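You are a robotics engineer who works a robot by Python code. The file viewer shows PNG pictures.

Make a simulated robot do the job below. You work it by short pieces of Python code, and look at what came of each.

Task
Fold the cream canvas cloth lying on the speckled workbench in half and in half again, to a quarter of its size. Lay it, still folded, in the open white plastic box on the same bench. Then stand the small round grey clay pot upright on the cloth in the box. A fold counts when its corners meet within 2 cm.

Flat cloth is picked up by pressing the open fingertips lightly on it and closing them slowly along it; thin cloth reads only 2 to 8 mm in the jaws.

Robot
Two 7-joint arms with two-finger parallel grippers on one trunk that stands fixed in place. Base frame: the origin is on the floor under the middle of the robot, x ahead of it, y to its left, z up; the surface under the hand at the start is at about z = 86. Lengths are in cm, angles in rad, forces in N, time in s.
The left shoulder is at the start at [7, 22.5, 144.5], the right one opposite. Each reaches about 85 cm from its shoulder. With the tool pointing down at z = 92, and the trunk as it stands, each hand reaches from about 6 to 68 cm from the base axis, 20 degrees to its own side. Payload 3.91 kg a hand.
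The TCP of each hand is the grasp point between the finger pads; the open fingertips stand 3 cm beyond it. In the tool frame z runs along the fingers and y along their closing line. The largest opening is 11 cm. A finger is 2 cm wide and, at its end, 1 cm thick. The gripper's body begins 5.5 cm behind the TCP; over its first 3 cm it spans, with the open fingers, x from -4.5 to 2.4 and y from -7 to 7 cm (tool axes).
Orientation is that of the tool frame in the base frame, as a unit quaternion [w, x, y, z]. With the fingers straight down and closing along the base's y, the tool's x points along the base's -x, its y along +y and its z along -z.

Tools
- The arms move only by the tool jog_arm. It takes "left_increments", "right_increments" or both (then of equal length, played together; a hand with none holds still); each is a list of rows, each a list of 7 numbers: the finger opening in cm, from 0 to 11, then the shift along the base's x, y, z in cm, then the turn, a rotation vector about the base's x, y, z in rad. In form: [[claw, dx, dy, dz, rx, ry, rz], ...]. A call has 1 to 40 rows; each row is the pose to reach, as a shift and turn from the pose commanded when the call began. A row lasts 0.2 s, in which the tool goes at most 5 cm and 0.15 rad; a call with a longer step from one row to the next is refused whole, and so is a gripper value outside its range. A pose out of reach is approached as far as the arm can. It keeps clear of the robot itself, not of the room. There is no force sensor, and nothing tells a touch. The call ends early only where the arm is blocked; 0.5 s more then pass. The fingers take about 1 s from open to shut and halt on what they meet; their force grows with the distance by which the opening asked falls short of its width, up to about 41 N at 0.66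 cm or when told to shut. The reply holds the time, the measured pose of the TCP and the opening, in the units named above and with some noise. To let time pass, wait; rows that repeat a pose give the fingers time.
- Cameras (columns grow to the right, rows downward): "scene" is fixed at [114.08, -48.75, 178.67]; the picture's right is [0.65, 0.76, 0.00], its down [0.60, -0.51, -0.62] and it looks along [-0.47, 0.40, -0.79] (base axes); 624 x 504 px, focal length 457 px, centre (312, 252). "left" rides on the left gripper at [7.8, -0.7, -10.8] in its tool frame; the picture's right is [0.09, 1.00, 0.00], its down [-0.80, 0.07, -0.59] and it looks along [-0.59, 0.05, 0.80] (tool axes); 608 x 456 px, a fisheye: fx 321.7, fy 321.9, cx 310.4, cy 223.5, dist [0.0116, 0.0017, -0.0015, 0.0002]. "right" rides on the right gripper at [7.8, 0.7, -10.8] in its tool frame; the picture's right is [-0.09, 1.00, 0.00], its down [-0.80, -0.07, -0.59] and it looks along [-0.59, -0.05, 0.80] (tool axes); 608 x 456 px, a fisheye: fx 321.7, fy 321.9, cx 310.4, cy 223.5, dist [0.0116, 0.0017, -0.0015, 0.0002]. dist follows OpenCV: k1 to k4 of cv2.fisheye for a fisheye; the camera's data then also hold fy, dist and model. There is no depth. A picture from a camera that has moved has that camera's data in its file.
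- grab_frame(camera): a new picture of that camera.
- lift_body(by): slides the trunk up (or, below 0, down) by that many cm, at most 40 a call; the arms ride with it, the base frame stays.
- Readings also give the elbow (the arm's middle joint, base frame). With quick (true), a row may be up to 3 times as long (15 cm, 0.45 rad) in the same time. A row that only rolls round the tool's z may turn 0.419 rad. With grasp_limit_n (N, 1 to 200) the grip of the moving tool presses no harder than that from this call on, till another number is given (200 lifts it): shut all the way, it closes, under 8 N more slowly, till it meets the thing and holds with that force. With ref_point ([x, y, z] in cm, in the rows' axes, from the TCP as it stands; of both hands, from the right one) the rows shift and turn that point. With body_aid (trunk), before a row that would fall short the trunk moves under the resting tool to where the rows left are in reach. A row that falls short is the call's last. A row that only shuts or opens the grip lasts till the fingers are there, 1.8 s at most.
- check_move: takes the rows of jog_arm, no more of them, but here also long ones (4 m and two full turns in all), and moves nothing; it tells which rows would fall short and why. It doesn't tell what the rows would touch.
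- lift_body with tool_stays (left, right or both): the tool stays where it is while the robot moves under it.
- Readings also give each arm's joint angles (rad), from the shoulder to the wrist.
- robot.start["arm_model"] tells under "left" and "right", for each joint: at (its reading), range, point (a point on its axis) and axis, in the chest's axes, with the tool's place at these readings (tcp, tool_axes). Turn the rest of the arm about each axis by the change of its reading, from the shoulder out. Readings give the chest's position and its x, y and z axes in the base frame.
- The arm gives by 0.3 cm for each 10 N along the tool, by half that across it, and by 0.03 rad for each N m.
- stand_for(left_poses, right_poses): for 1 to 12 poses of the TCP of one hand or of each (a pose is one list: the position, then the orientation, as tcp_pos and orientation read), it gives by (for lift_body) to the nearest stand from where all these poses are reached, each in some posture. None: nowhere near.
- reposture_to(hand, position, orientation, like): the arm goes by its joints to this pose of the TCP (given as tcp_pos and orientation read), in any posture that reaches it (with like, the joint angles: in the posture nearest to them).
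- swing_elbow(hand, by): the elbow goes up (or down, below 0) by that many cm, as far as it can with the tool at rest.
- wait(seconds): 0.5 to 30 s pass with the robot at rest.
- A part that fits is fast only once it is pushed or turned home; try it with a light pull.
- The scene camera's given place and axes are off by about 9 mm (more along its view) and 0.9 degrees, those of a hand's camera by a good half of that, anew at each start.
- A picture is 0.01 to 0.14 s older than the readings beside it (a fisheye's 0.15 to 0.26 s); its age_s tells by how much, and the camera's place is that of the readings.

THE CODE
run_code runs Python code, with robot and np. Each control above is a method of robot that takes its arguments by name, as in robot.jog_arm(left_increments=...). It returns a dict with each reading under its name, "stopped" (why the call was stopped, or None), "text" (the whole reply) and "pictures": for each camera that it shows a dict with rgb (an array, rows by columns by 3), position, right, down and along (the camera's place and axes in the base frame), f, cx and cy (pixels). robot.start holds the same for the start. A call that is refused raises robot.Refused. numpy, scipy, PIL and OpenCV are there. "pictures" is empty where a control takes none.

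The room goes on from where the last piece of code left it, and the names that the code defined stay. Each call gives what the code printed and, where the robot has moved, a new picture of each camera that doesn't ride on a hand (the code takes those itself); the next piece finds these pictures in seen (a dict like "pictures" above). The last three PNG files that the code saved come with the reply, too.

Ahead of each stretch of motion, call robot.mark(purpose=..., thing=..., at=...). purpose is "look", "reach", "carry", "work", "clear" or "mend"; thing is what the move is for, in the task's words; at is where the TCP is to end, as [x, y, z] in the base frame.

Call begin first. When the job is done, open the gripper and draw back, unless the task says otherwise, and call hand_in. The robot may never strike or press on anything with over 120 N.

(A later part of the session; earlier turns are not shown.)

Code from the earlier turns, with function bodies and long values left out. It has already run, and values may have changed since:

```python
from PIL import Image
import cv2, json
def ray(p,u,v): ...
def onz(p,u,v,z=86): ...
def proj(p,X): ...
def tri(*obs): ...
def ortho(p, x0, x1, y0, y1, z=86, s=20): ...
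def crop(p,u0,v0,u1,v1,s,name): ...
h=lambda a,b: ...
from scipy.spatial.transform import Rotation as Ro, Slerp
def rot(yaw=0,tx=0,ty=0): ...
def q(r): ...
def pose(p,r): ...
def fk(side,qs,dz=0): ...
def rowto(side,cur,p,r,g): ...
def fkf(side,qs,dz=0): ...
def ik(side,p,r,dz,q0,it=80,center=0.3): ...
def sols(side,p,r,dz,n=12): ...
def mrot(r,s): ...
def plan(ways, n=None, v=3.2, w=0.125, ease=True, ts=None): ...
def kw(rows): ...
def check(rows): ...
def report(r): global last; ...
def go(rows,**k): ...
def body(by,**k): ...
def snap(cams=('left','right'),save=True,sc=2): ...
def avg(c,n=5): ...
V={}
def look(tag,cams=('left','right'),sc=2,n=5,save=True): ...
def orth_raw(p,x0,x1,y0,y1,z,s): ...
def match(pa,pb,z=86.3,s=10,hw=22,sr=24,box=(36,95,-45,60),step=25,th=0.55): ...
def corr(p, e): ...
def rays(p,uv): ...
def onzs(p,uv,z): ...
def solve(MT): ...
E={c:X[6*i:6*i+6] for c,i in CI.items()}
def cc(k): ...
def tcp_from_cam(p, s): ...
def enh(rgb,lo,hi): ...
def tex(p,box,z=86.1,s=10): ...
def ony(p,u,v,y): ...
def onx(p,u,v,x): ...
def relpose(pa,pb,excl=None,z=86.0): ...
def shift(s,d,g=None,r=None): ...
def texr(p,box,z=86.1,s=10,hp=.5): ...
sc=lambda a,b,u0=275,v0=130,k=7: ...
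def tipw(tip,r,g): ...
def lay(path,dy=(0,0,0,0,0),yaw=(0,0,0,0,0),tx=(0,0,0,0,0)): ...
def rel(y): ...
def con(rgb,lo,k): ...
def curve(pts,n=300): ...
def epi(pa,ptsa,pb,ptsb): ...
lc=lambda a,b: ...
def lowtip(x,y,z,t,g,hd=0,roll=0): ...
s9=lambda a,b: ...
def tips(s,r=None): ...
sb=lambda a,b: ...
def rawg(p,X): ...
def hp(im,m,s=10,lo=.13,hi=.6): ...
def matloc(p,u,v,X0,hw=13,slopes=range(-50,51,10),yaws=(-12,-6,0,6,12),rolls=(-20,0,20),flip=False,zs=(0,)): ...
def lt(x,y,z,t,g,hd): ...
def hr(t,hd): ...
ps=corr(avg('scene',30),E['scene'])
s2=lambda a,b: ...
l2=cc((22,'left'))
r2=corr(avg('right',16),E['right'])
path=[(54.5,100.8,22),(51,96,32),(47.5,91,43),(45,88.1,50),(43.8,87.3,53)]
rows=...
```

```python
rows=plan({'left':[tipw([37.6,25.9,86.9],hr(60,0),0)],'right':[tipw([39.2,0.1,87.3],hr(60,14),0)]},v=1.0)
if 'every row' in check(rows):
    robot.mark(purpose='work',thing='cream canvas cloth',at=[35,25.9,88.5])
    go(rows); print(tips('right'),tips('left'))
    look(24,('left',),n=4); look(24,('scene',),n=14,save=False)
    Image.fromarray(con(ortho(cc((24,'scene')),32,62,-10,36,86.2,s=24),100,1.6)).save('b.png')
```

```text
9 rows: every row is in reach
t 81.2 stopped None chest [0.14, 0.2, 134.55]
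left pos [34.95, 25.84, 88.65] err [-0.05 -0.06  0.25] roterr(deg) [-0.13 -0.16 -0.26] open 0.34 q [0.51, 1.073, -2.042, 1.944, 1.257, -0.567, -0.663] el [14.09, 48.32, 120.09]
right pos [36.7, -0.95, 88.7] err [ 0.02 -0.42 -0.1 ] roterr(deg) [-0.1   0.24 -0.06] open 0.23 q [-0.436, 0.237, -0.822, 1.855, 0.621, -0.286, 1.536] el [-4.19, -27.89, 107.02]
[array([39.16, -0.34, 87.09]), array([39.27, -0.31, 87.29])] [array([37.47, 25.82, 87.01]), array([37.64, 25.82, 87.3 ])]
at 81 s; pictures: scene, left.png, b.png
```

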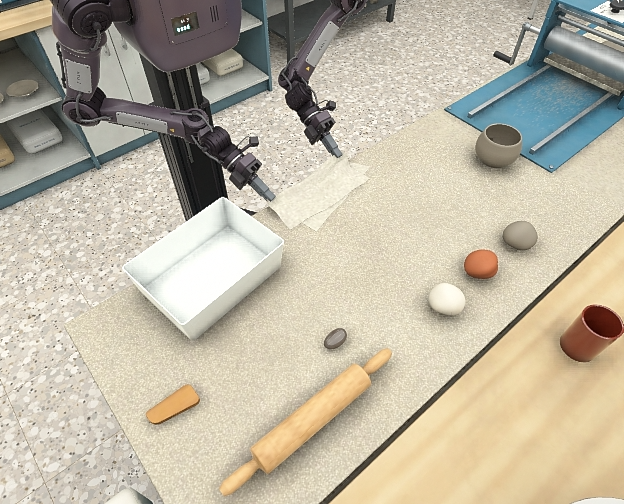

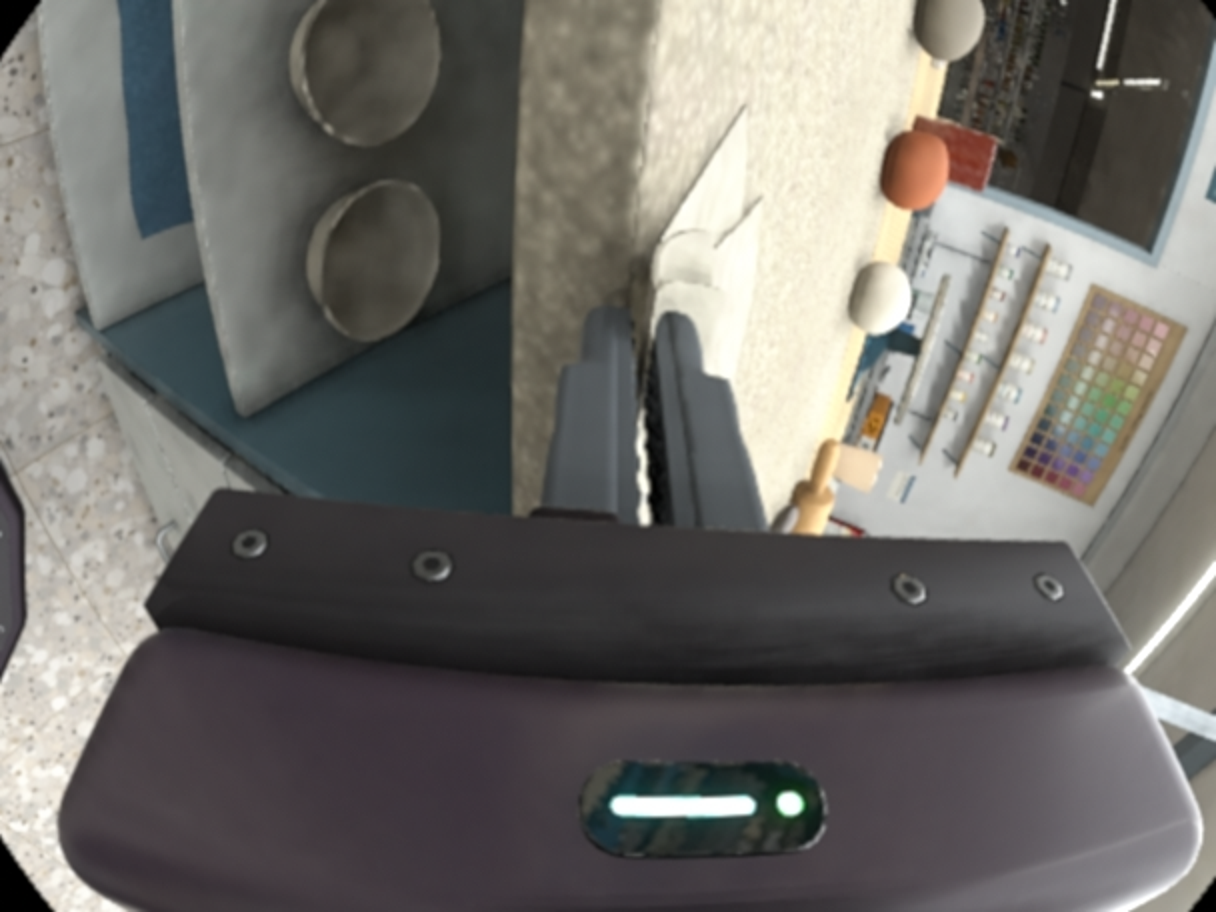

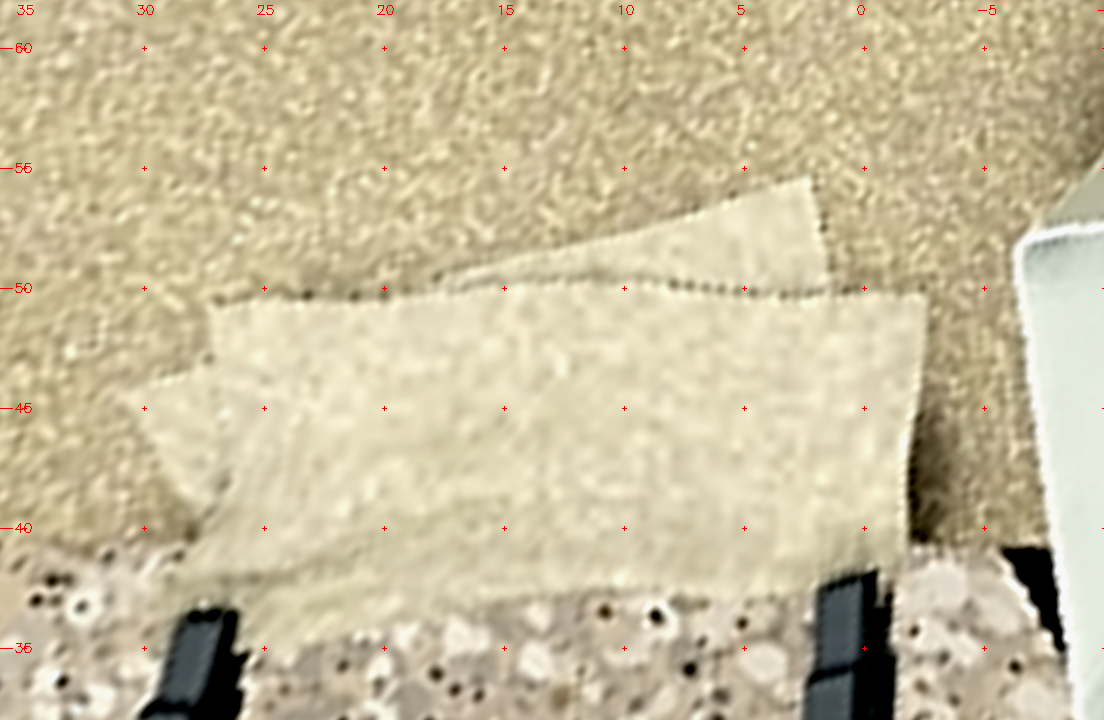

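```python
rows=plan({'left':[tipw([40,25.8,92],hr(45,0),0),tipw([47,25.6,98.5],hr(26,0),0),tipw([60,25.5,100.3],hr(14,0),0)],
           'right':[tipw([41,0.2,93.2],hr(45,14),0),tipw([47.5,0.3,101.5],hr(28,12),0),tipw([60,0.3,103.8],hr(16,8),0)]},v=2.4,w=.11)
if 'every row' in check(rows):
    robot.mark(purpose='mend',thing='cream canvas cloth',at=[59.3,25.5,103.2])
    go(rows); print(tips('right'),tips('left'))
    look(25,('left',),n=6); look(25,('scene',),n=24,save=False)
    Image.fromarray(cv2.resize(con(V[25,'scene']['rgb'][140:260,285:435],90,1.6),None,fx=8,fy=8,interpolation=cv2.INTER_CUBIC)).save('b.png')
```

```text
16 rows: every row is in reach
t 86.1 stopped None chest [0.55, 0.18, 134.45]
left pos [59.11, 25.48, 103.37] err [-0.16 -0.02  0.16] roterr(deg) [-0.09 -0.22  0.07] open 0.31 q [1.417, 0.791, -1.504, 1.442, -1.309, -0.251, 0.609] el [29.06, 42.42, 131.22]
right pos [59.22, -0.28, 106.69] err [ 0.04 -0.46  0.01] roterr(deg) [ 0.04 -0.13 -0.05] open 0.23 q [0.637, -0.122, -0.616, 1.414, 0.67, -1.794, 1.4] el [25.77, -17.81, 111.45]
[array([ 59.94,  -0.18, 103.78]), array([ 60.15,  -0.15, 103.84])] [array([ 59.7 ,  25.48, 100.42]), array([ 60.  ,  25.48, 100.5 ])]
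at 87 s; pictures: scene, left.png, b.png
```

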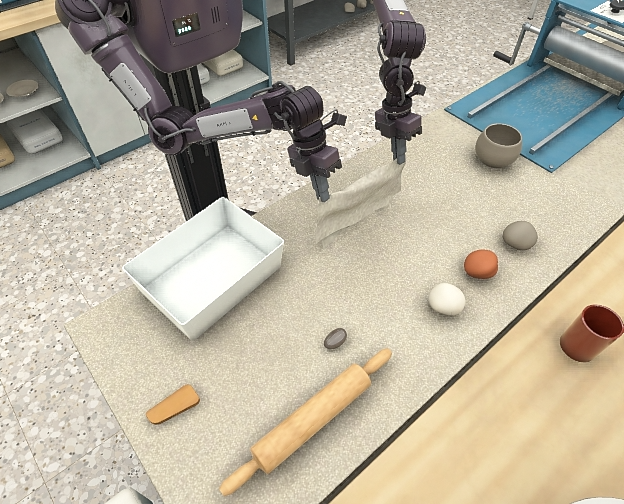

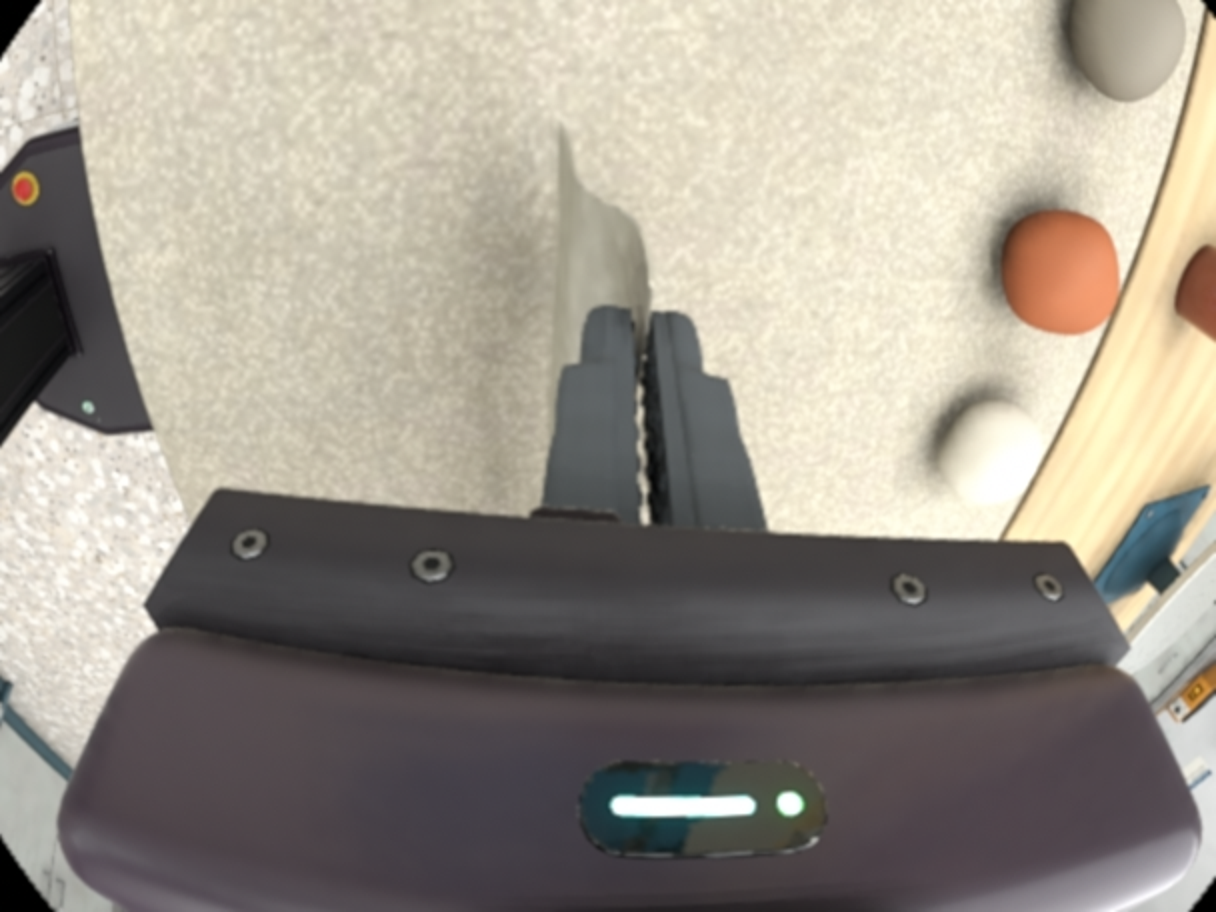

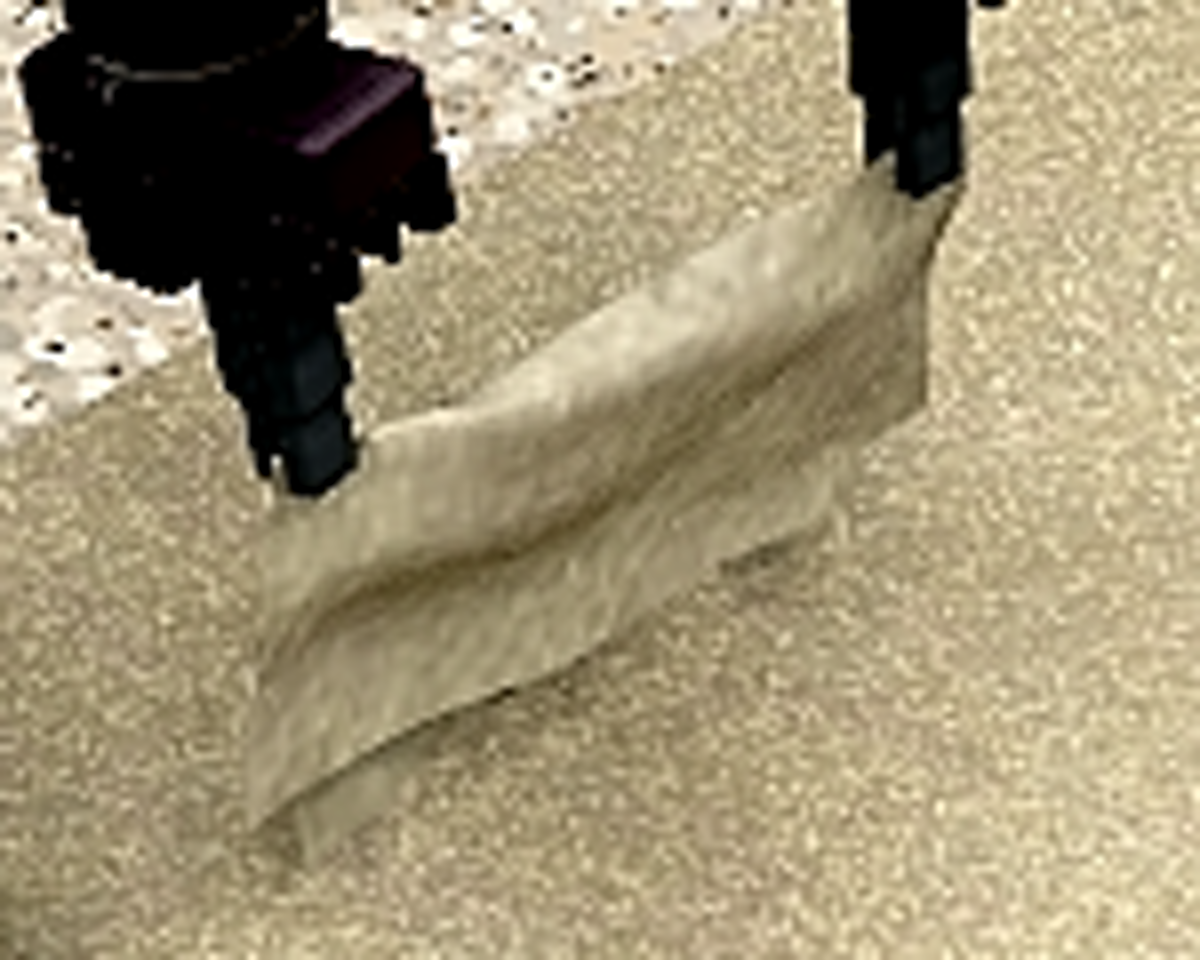

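```python
ps=corr(avg('scene',40),E['scene']); s2=lambda a,b:(285+a/8-.5,140+b/8-.5)
for nm,q_ in [('topR',(250,835)),('botR',(305,872)),('topL',(828,520)),('botL',(927,405))]:
    print(nm,[onx(ps,*s2(*q_),x) for x in [59,60,61]])
l2=corr(avg('left',20),E['left']); print('botL',tri((l2,*h(560,122)),(ps,*s2(927,405))))
Image.fromarray(cv2.resize(con(ps['rgb'][150:225,345:415],110,2.4),None,fx=14,fy=14,interpolation=cv2.INTER_CUBIC)).save('b.png')
Image.fromarray(cv2.resize(con(l2['rgb'][40:220,240:370],130,2.4),None,fx=6,fy=6,interpolation=cv2.INTER_CUBIC)).save('a.png')
r2=corr(avg('right',16),E['right'])
Image.fromarray(cv2.resize(con(r2['rgb'][0:220,220:390],110,2),None,fx=5,fy=5,interpolation=cv2.INTER_CUBIC)).save('c.png')
```

```text
topR [array([59.  , -1.46, 87.7 ]), array([60.  , -2.32, 89.33]), array([61.  , -3.19, 90.96])]
botR [array([59.  ,  0.95, 83.86]), array([60.  ,  0.04, 85.56]), array([61.  , -0.87, 87.26])]
topL [array([59.  , 25.51, 84.04]), array([60.  , 24.15, 85.73]), array([61.  , 22.8 , 87.43])]
botL [array([59.  , 29.98, 86.87]), array([60.  , 28.55, 88.52]), array([61.  , 27.11, 90.16])]
botL (array([59.93, 28.77, 88.32]), [0.07, 0.07])
at 87 s; pictures: b.png, a.png, c.png
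```

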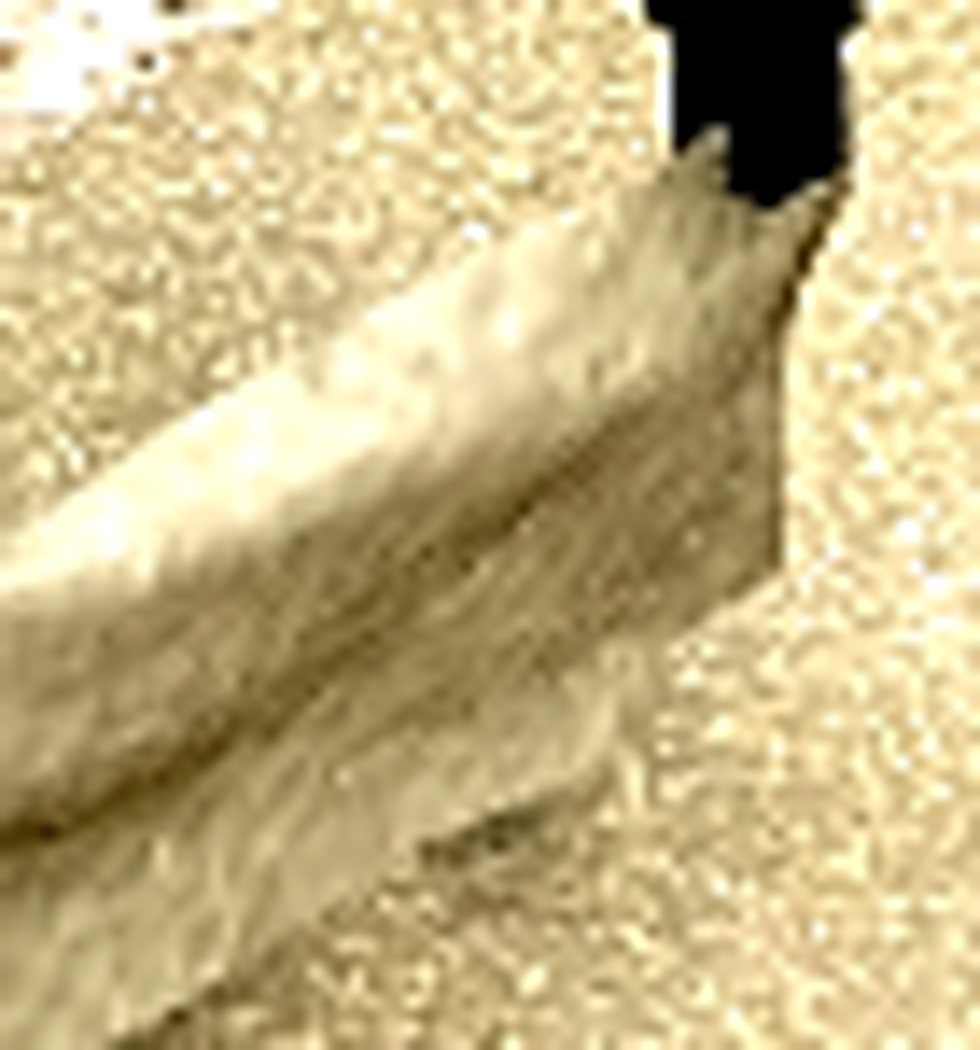

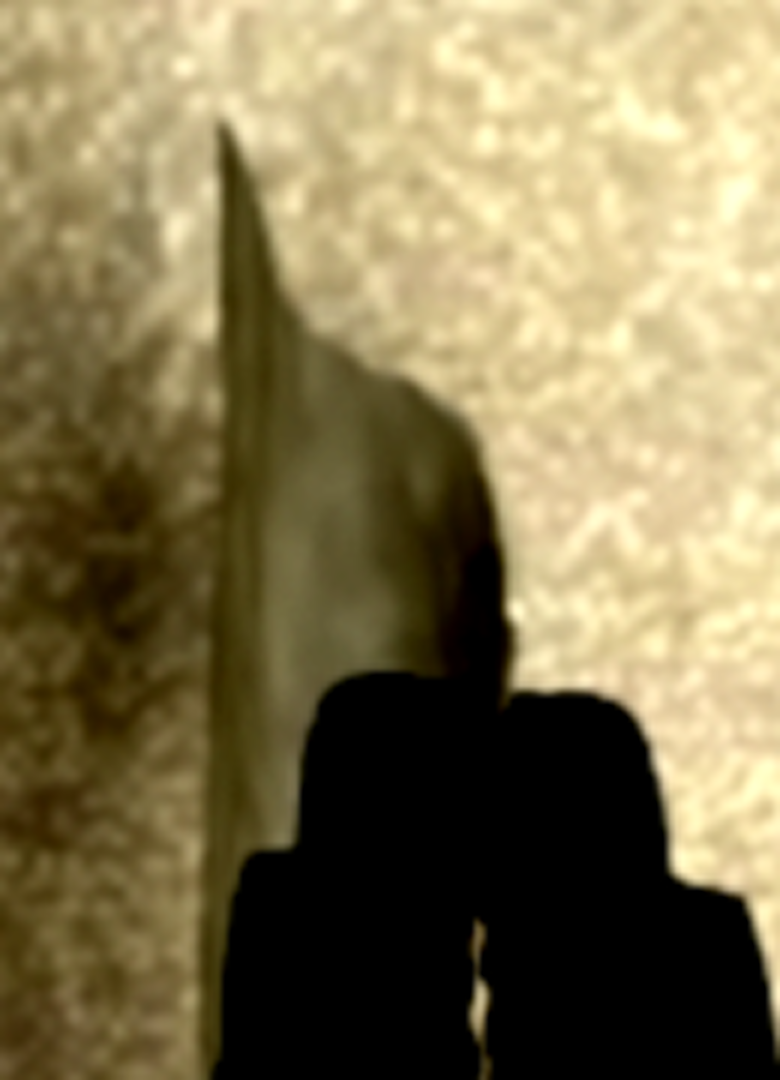

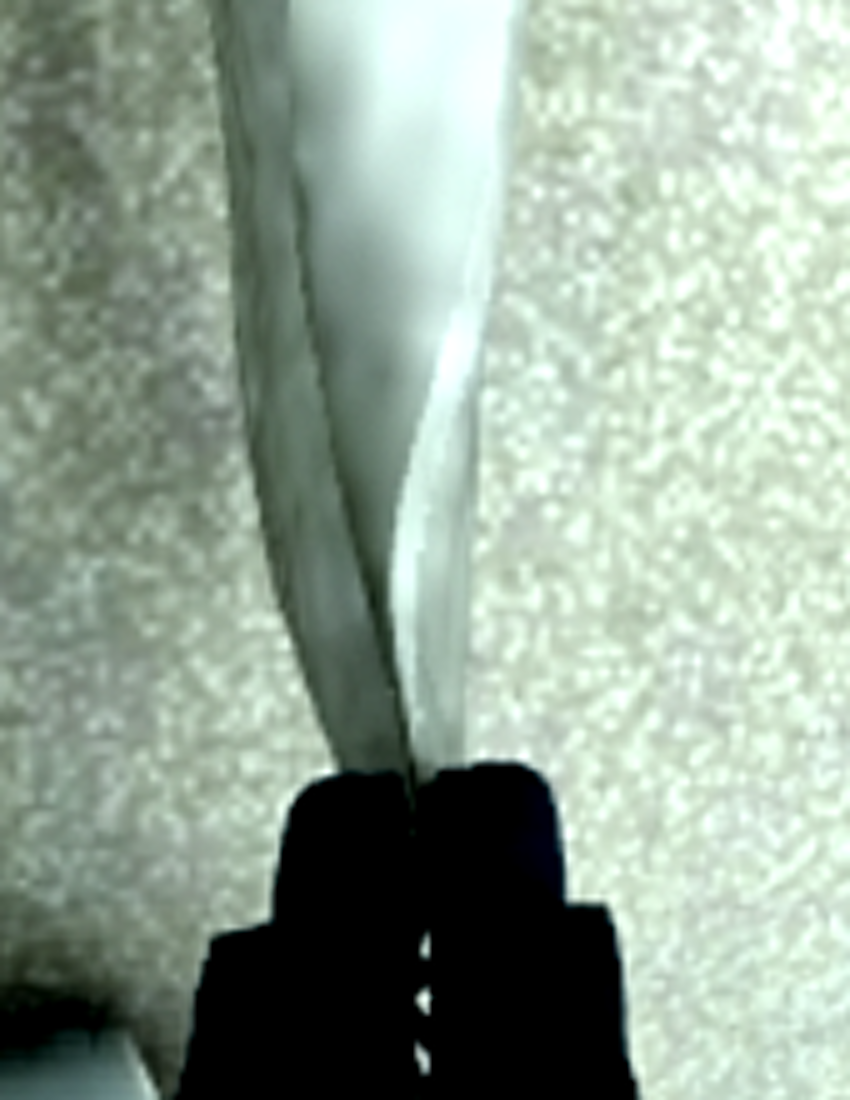

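```python
pl_=[(59.2,98.0,10),(56,95.8,14),(51,92.4,27),(46,89.0,41),(42.0,87.2,52)]
pr_=[(59.2,102.0,12),(56,99.4,15),(51,95.0,26),(46,90.4,38),(42.0,87.6,46)]
ys_=[25.5,25.5,25.7,25.85,25.9]
rows=plan({'left':[tipw([x,y,z],hr(t,0),0) for (x,z,t),y in zip(pl_,ys_)],
           'right':[tipw([x,0.3,z],hr(t,9),0) for x,z,t in pr_]},v=1.5,w=.07)
if 'every row' in check(rows):
    robot.mark(purpose='work',thing='cream canvas cloth',at=[39.6,25.9,89.1])
    go(rows); print(tips('right'),tips('left'))
    look(26,('left','right'),n=4); look(26,('scene',),n=14,save=False)
    Image.fromarray(con(ortho(cc((26,'scene')),34,64,-10,36,86.2,s=24),100,1.6)).save('b.png')
```

```text
20 rows: every row is in reach
t 91.8 stopped None chest [0.34, 0.22, 134.59]
left pos [39.56, 26.14, 89.39] err [-0.08  0.24  0.34] roterr(deg) [-0.    0.46 -0.18] open 0.3 q [0.78, 1.166, -2.07, 2.016, 0.824, -0.735, -0.405] el [15.92, 49.18, 124.56]
right pos [39.78, -0.55, 89.75] err [-0.09 -0.51  0.07] roterr(deg) [-0.08  0.32  0.06] open 0.23 q [-0.119, 0.274, -1.031, 1.85, 0.86, -0.787, 1.621] el [4.68, -29.02, 105.51]
[array([41.82, -0.23, 87.57]), array([41.98, -0.2 , 87.74])] [array([41.82, 26.13, 87.41]), array([42.  , 26.13, 87.64])]
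at 92 s; pictures: scene, left.png, right.png, b.png
```

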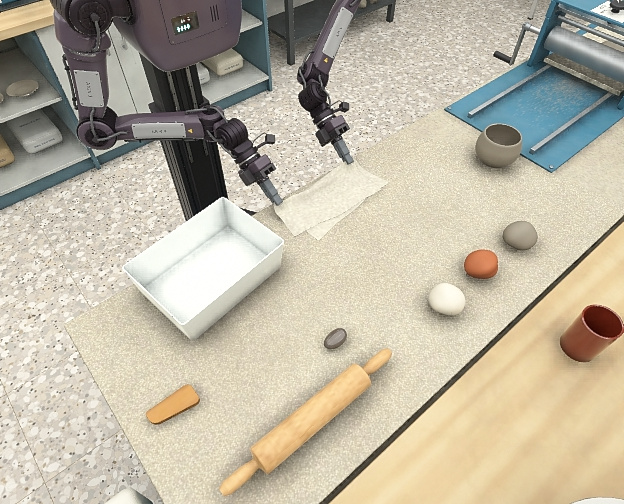

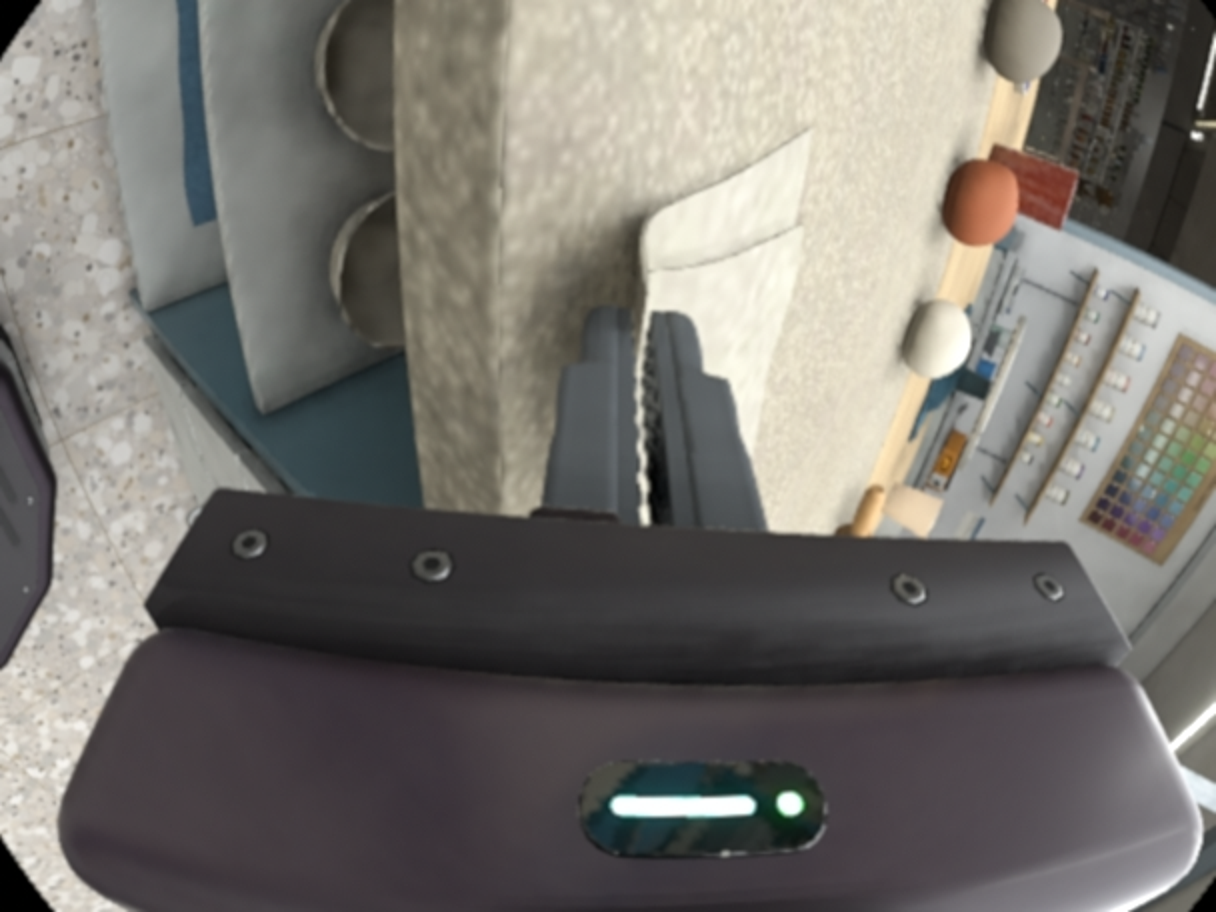

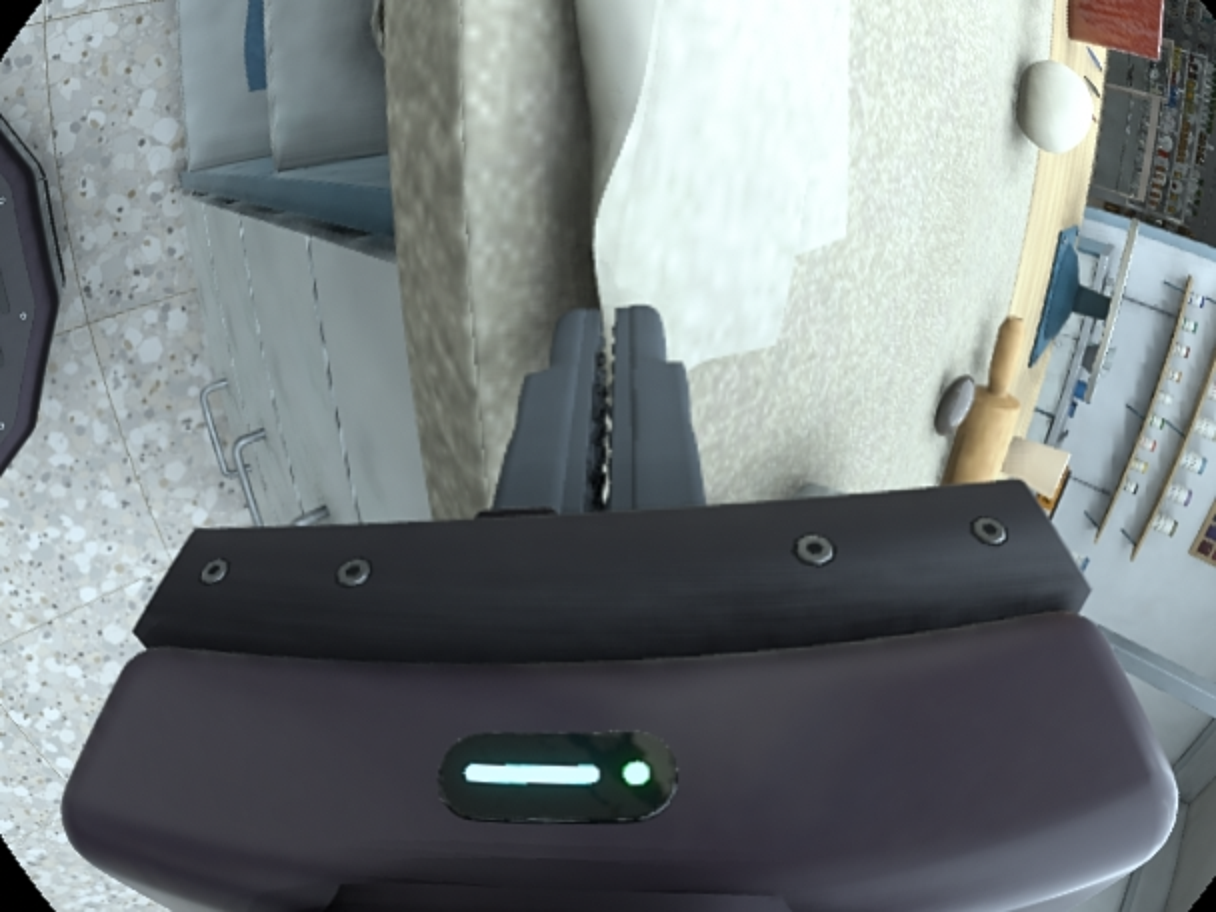

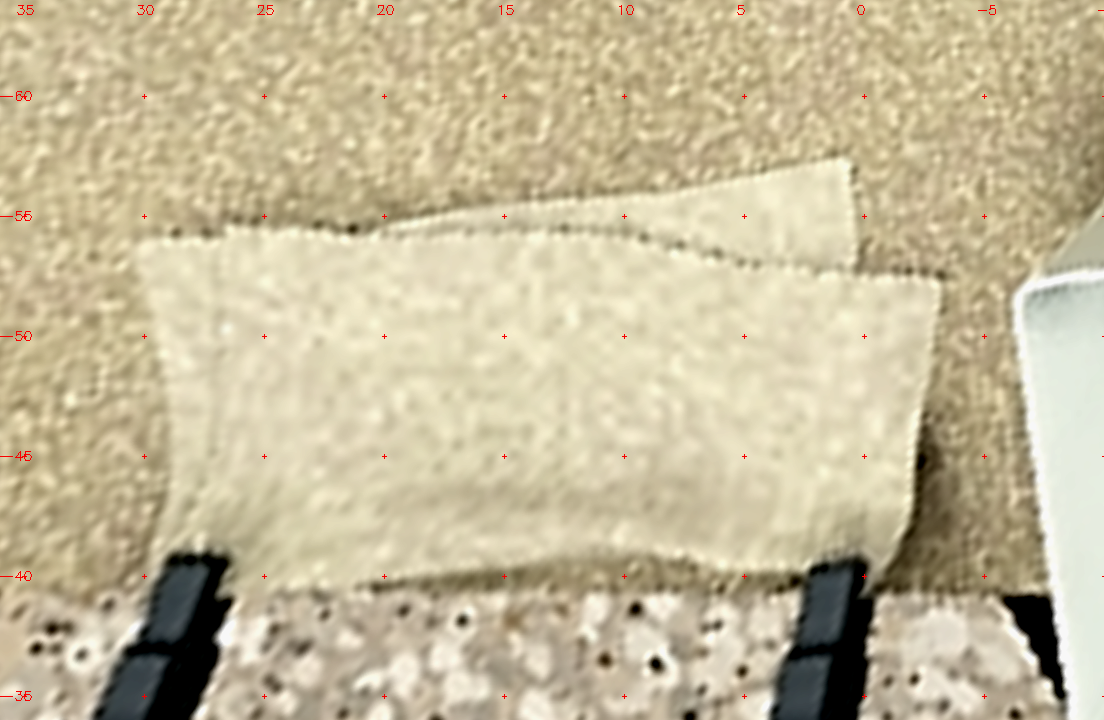

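```python
RD=rot(-80,0,-4)
rows=plan({'right':[tipw([41.9,0.3,87.7],hr(46,9),1.6),tipw([39.8,0,89.5],hr(44,9),1.6),tipw([43,-1,92],hr(25,9),0.5),tipw([50.2,-2.4,90],RD,0),tipw([50.3,-2.45,88.3],RD,0)]},ts=[2,2.5,3,4,2],ease=False)
if 'every row' in check(rows):
    robot.mark(purpose='mend',thing='cream canvas cloth',at=[50.1,-2.9,89.1])
    go(rows); print(tips('right'))
    look(27,('right',),n=4); look(27,('scene',),n=14,save=False)
    Image.fromarray(con(ortho(cc((27,'scene')),34,64,-10,36,86.2,s=24),100,1.6)).save('b.png')
```

```text
14 rows: every row is in reach
t 95.7 stopped None chest [0.37, 0.22, 134.51]
left pos [39.58, 26.1, 89.38] err [-0.06  0.2   0.33] roterr(deg) [-0.04  0.43 -0.11] open 0.3 q [0.78, 1.168, -2.07, 2.023, 0.833, -0.74, -0.414] el [15.8, 49.22, 124.24]
right pos [49.87, -3.03, 91.2] err [-0.22 -0.58 -0.09] roterr(deg) [-0.13 -0.08 -0.01] open 0.04 q [0.351, -0.086, -0.668, 1.374, 0.963, -1.698, 1.103] el [18.61, -18.77, 107.24]
[array([50.06, -3.04, 88.21]), array([50.1 , -3.03, 88.21])]
at 96 s; pictures: scene, right.png, b.png
```

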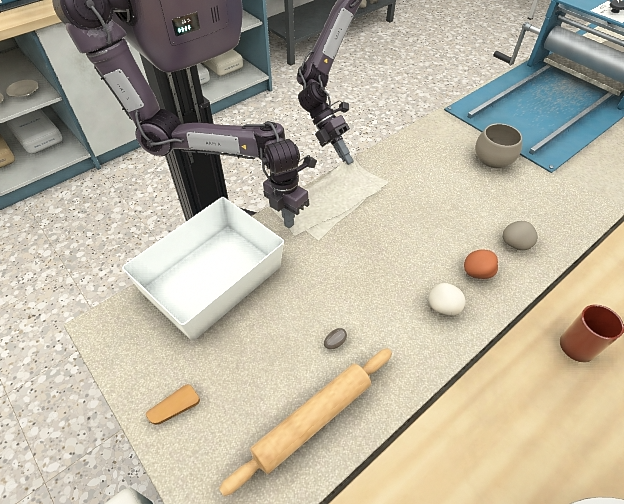

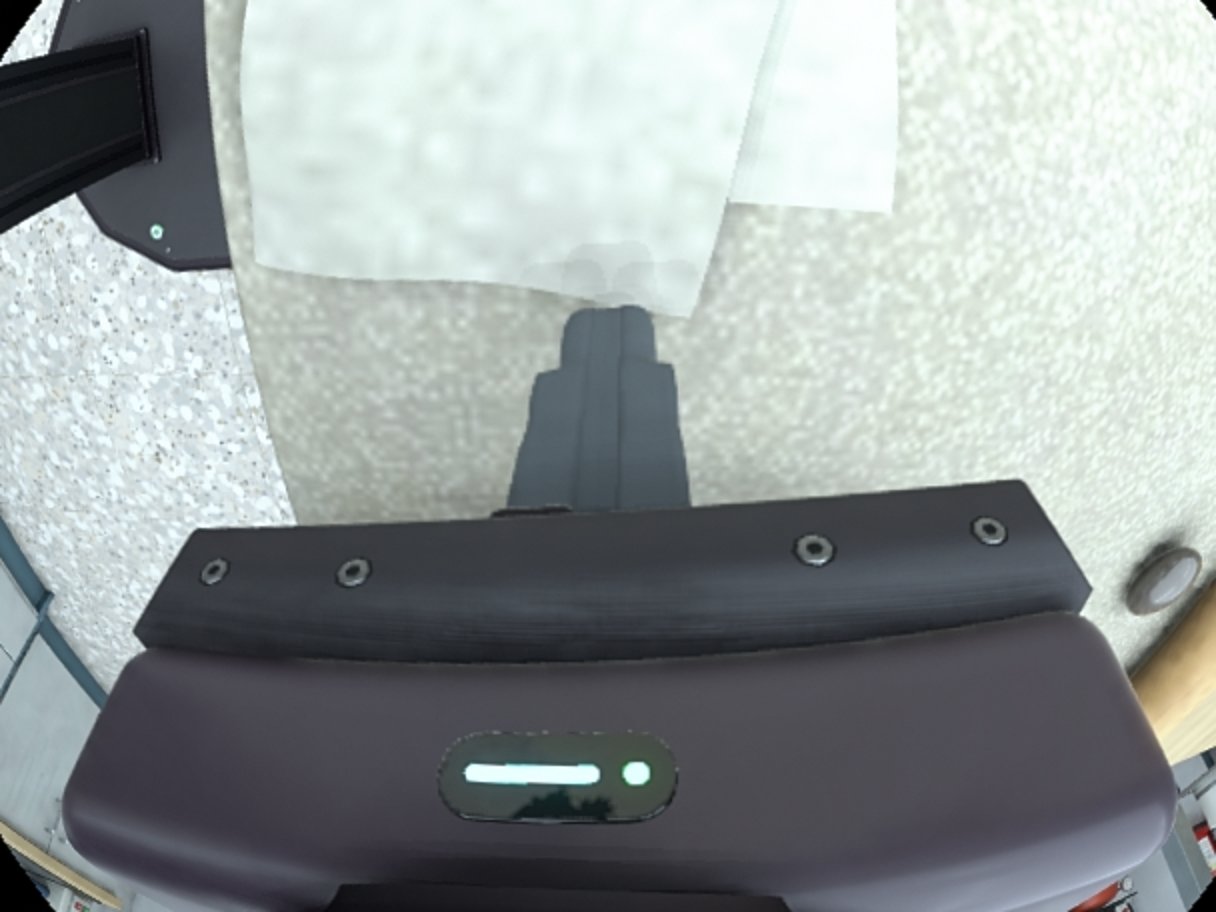

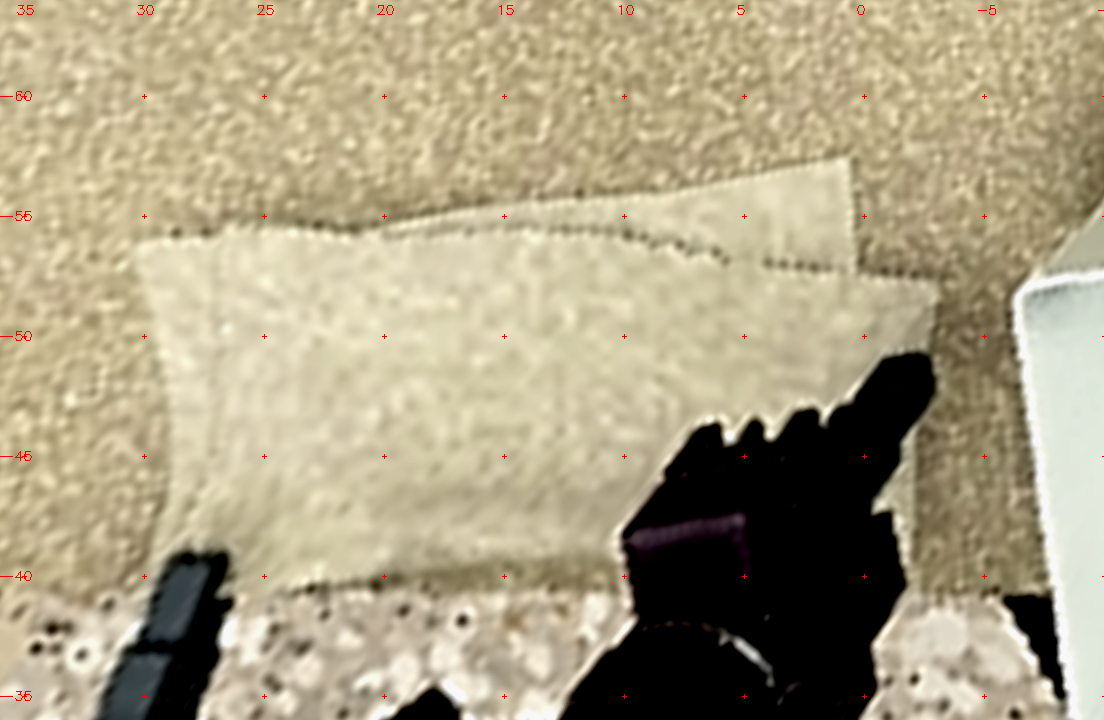

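```python
RD=rot(-80,0,-1)
rows=plan({'right':[tipw([51.0,-1.75,86.8],RD,0),tipw([51.0,-1.75,85.8],RD,0),tipw([51.2,-1.62,85.8],RD,0),tipw([53.2,-0.35,85.8],RD,0)]},ts=[1.5,1.5,1,4],ease=False)
if 'every row' in check(rows):
    robot.mark(purpose='mend',thing='cream canvas cloth',at=[55.9,0.8,89.1])
    go(rows); print(tips('right'))
    look(28,('right','left'),n=4); look(28,('scene',),n=14,save=False)
    Image.fromarray(con(ortho(cc((28,'scene')),34,64,-10,36,86.2,s=24),100,1.6)).save('b.png')
```

```text
8 rows: right hand would fall short: row 5, 6, 7, 8 (row 5: the arm would meet the robot's body; short by 0.4 cm and 0.0 rad; another posture of the arm reaches the last pose; with body_aid the robot looks for a place from which the rows are in reach)
at 96 s; pictures: scene
```

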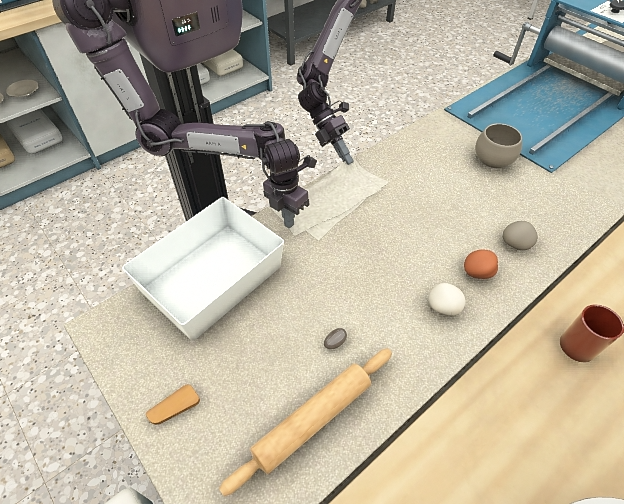

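```python
def drag(RD,oy,dz):
    return [tipw([51.0,-1.75+oy,87.0+dz],RD,0),tipw([51.0,-1.75+oy,85.8+dz],RD,0),tipw([51.2,-1.62+oy,85.8+dz],RD,0),tipw([53.2,-0.35+oy,85.8+dz],RD,0),tipw([56.2,1.5+oy,85.8+dz],RD,0)]
for yaw,tx,ty in [(-80,0,-8),(-80,8,-1),(-80,8,-8),(-65,0,-8),(-80,14,-1),(-80,0,-14),(-60,8,-8)]:
    print(yaw,tx,ty,end=' '); check(plan({'right':drag(rot(yaw,tx,ty),0,0)},ts=[2,1.5,1,4,5],ease=False))
```

```text
-80 0 -8 14 rows: every row is in reach
-80 8 -1 14 rows: right hand would fall short: row 1, 2, 3, 4, 5, 6, 7, 8, 9, 10, 11, 12, 13, 14 (row 1: the arm would meet the robot's body; short by 0.4 cm and 0.052 rad; another posture of the arm reaches the last pose; with body_aid the robot looks for a place from which the rows are in reach)
-80 8 -8 14 rows: every row is in reach
-65 0 -8 19 rows: every row is in reach
-80 14 -1 17 rows: right hand would fall short: row 1, 2, 3, 4, 5, 6, 7, 8, 9, 10, 11, 12, 13, 14, 15, 16, 17 (row 1: the arm would meet the robot's body; short by 0.4 cm and 0.087 rad; another posture of the arm reaches the last pose; with body_aid the robot looks for a place from which the rows are in reach)
-80 0 -14 14 rows: every row is in reach
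-60 8 -8 27 rows: every row is in reach
at 96 s; pictures: scene
```

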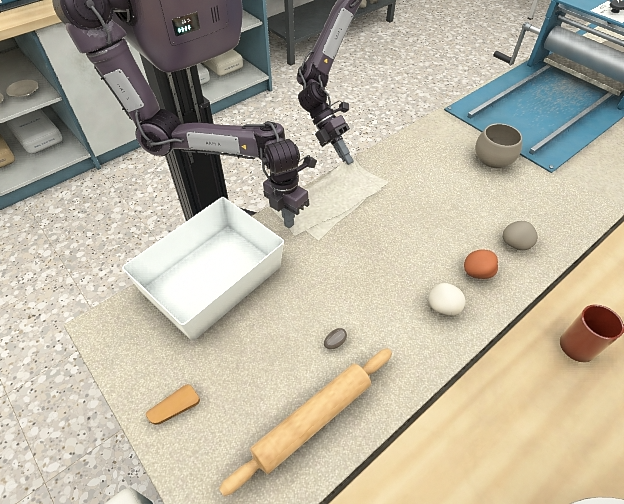

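```python
RD=rot(-80,0,-10)
rows=plan({'right':[tipw([51.5,-1.7,87.0],RD,0),tipw([51.5,-1.7,85.9],RD,0),tipw([51.7,-1.57,85.9],RD,0),tipw([53.7,-0.3,85.9],RD,0)]},ts=[2,1.5,1,4],ease=False)
if 'every row' in check(rows):
    robot.mark(purpose='mend',thing='cream canvas cloth',at=[55.9,0.8,89.1])
    go(rows); print(tips('right'))
    look(28,('right','left'),n=4); look(28,('scene',),n=14,save=False)
    Image.fromarray(con(ortho(cc((28,'scene')),34,64,-10,36,86.2,s=24),100,1.6)).save('b.png')
```

```text
9 rows: every row is in reach
t 98.6 stopped None chest [0.21, 0.19, 134.6]
left pos [39.54, 26.1, 89.41] err [-0.1   0.2   0.36] roterr(deg) [-0.    0.46 -0.18] open 0.3 q [0.78, 1.166, -2.068, 2.019, 0.827, -0.74, -0.41] el [15.97, 49.43, 124.42]
right pos [52.81, -0.74, 89.25] err [-0.37 -0.44  0.4 ] roterr(deg) [0.03 0.23 0.1 ] open 0.04 q [0.323, -0.124, -0.555, 1.316, 0.358, -1.504, 1.607] el [18.02, -17.62, 107.2]
[array([53.3 , -0.74, 86.29]), array([53.34, -0.73, 86.3 ])]
at 99 s; pictures: scene, right.png, left.png, b.png
```

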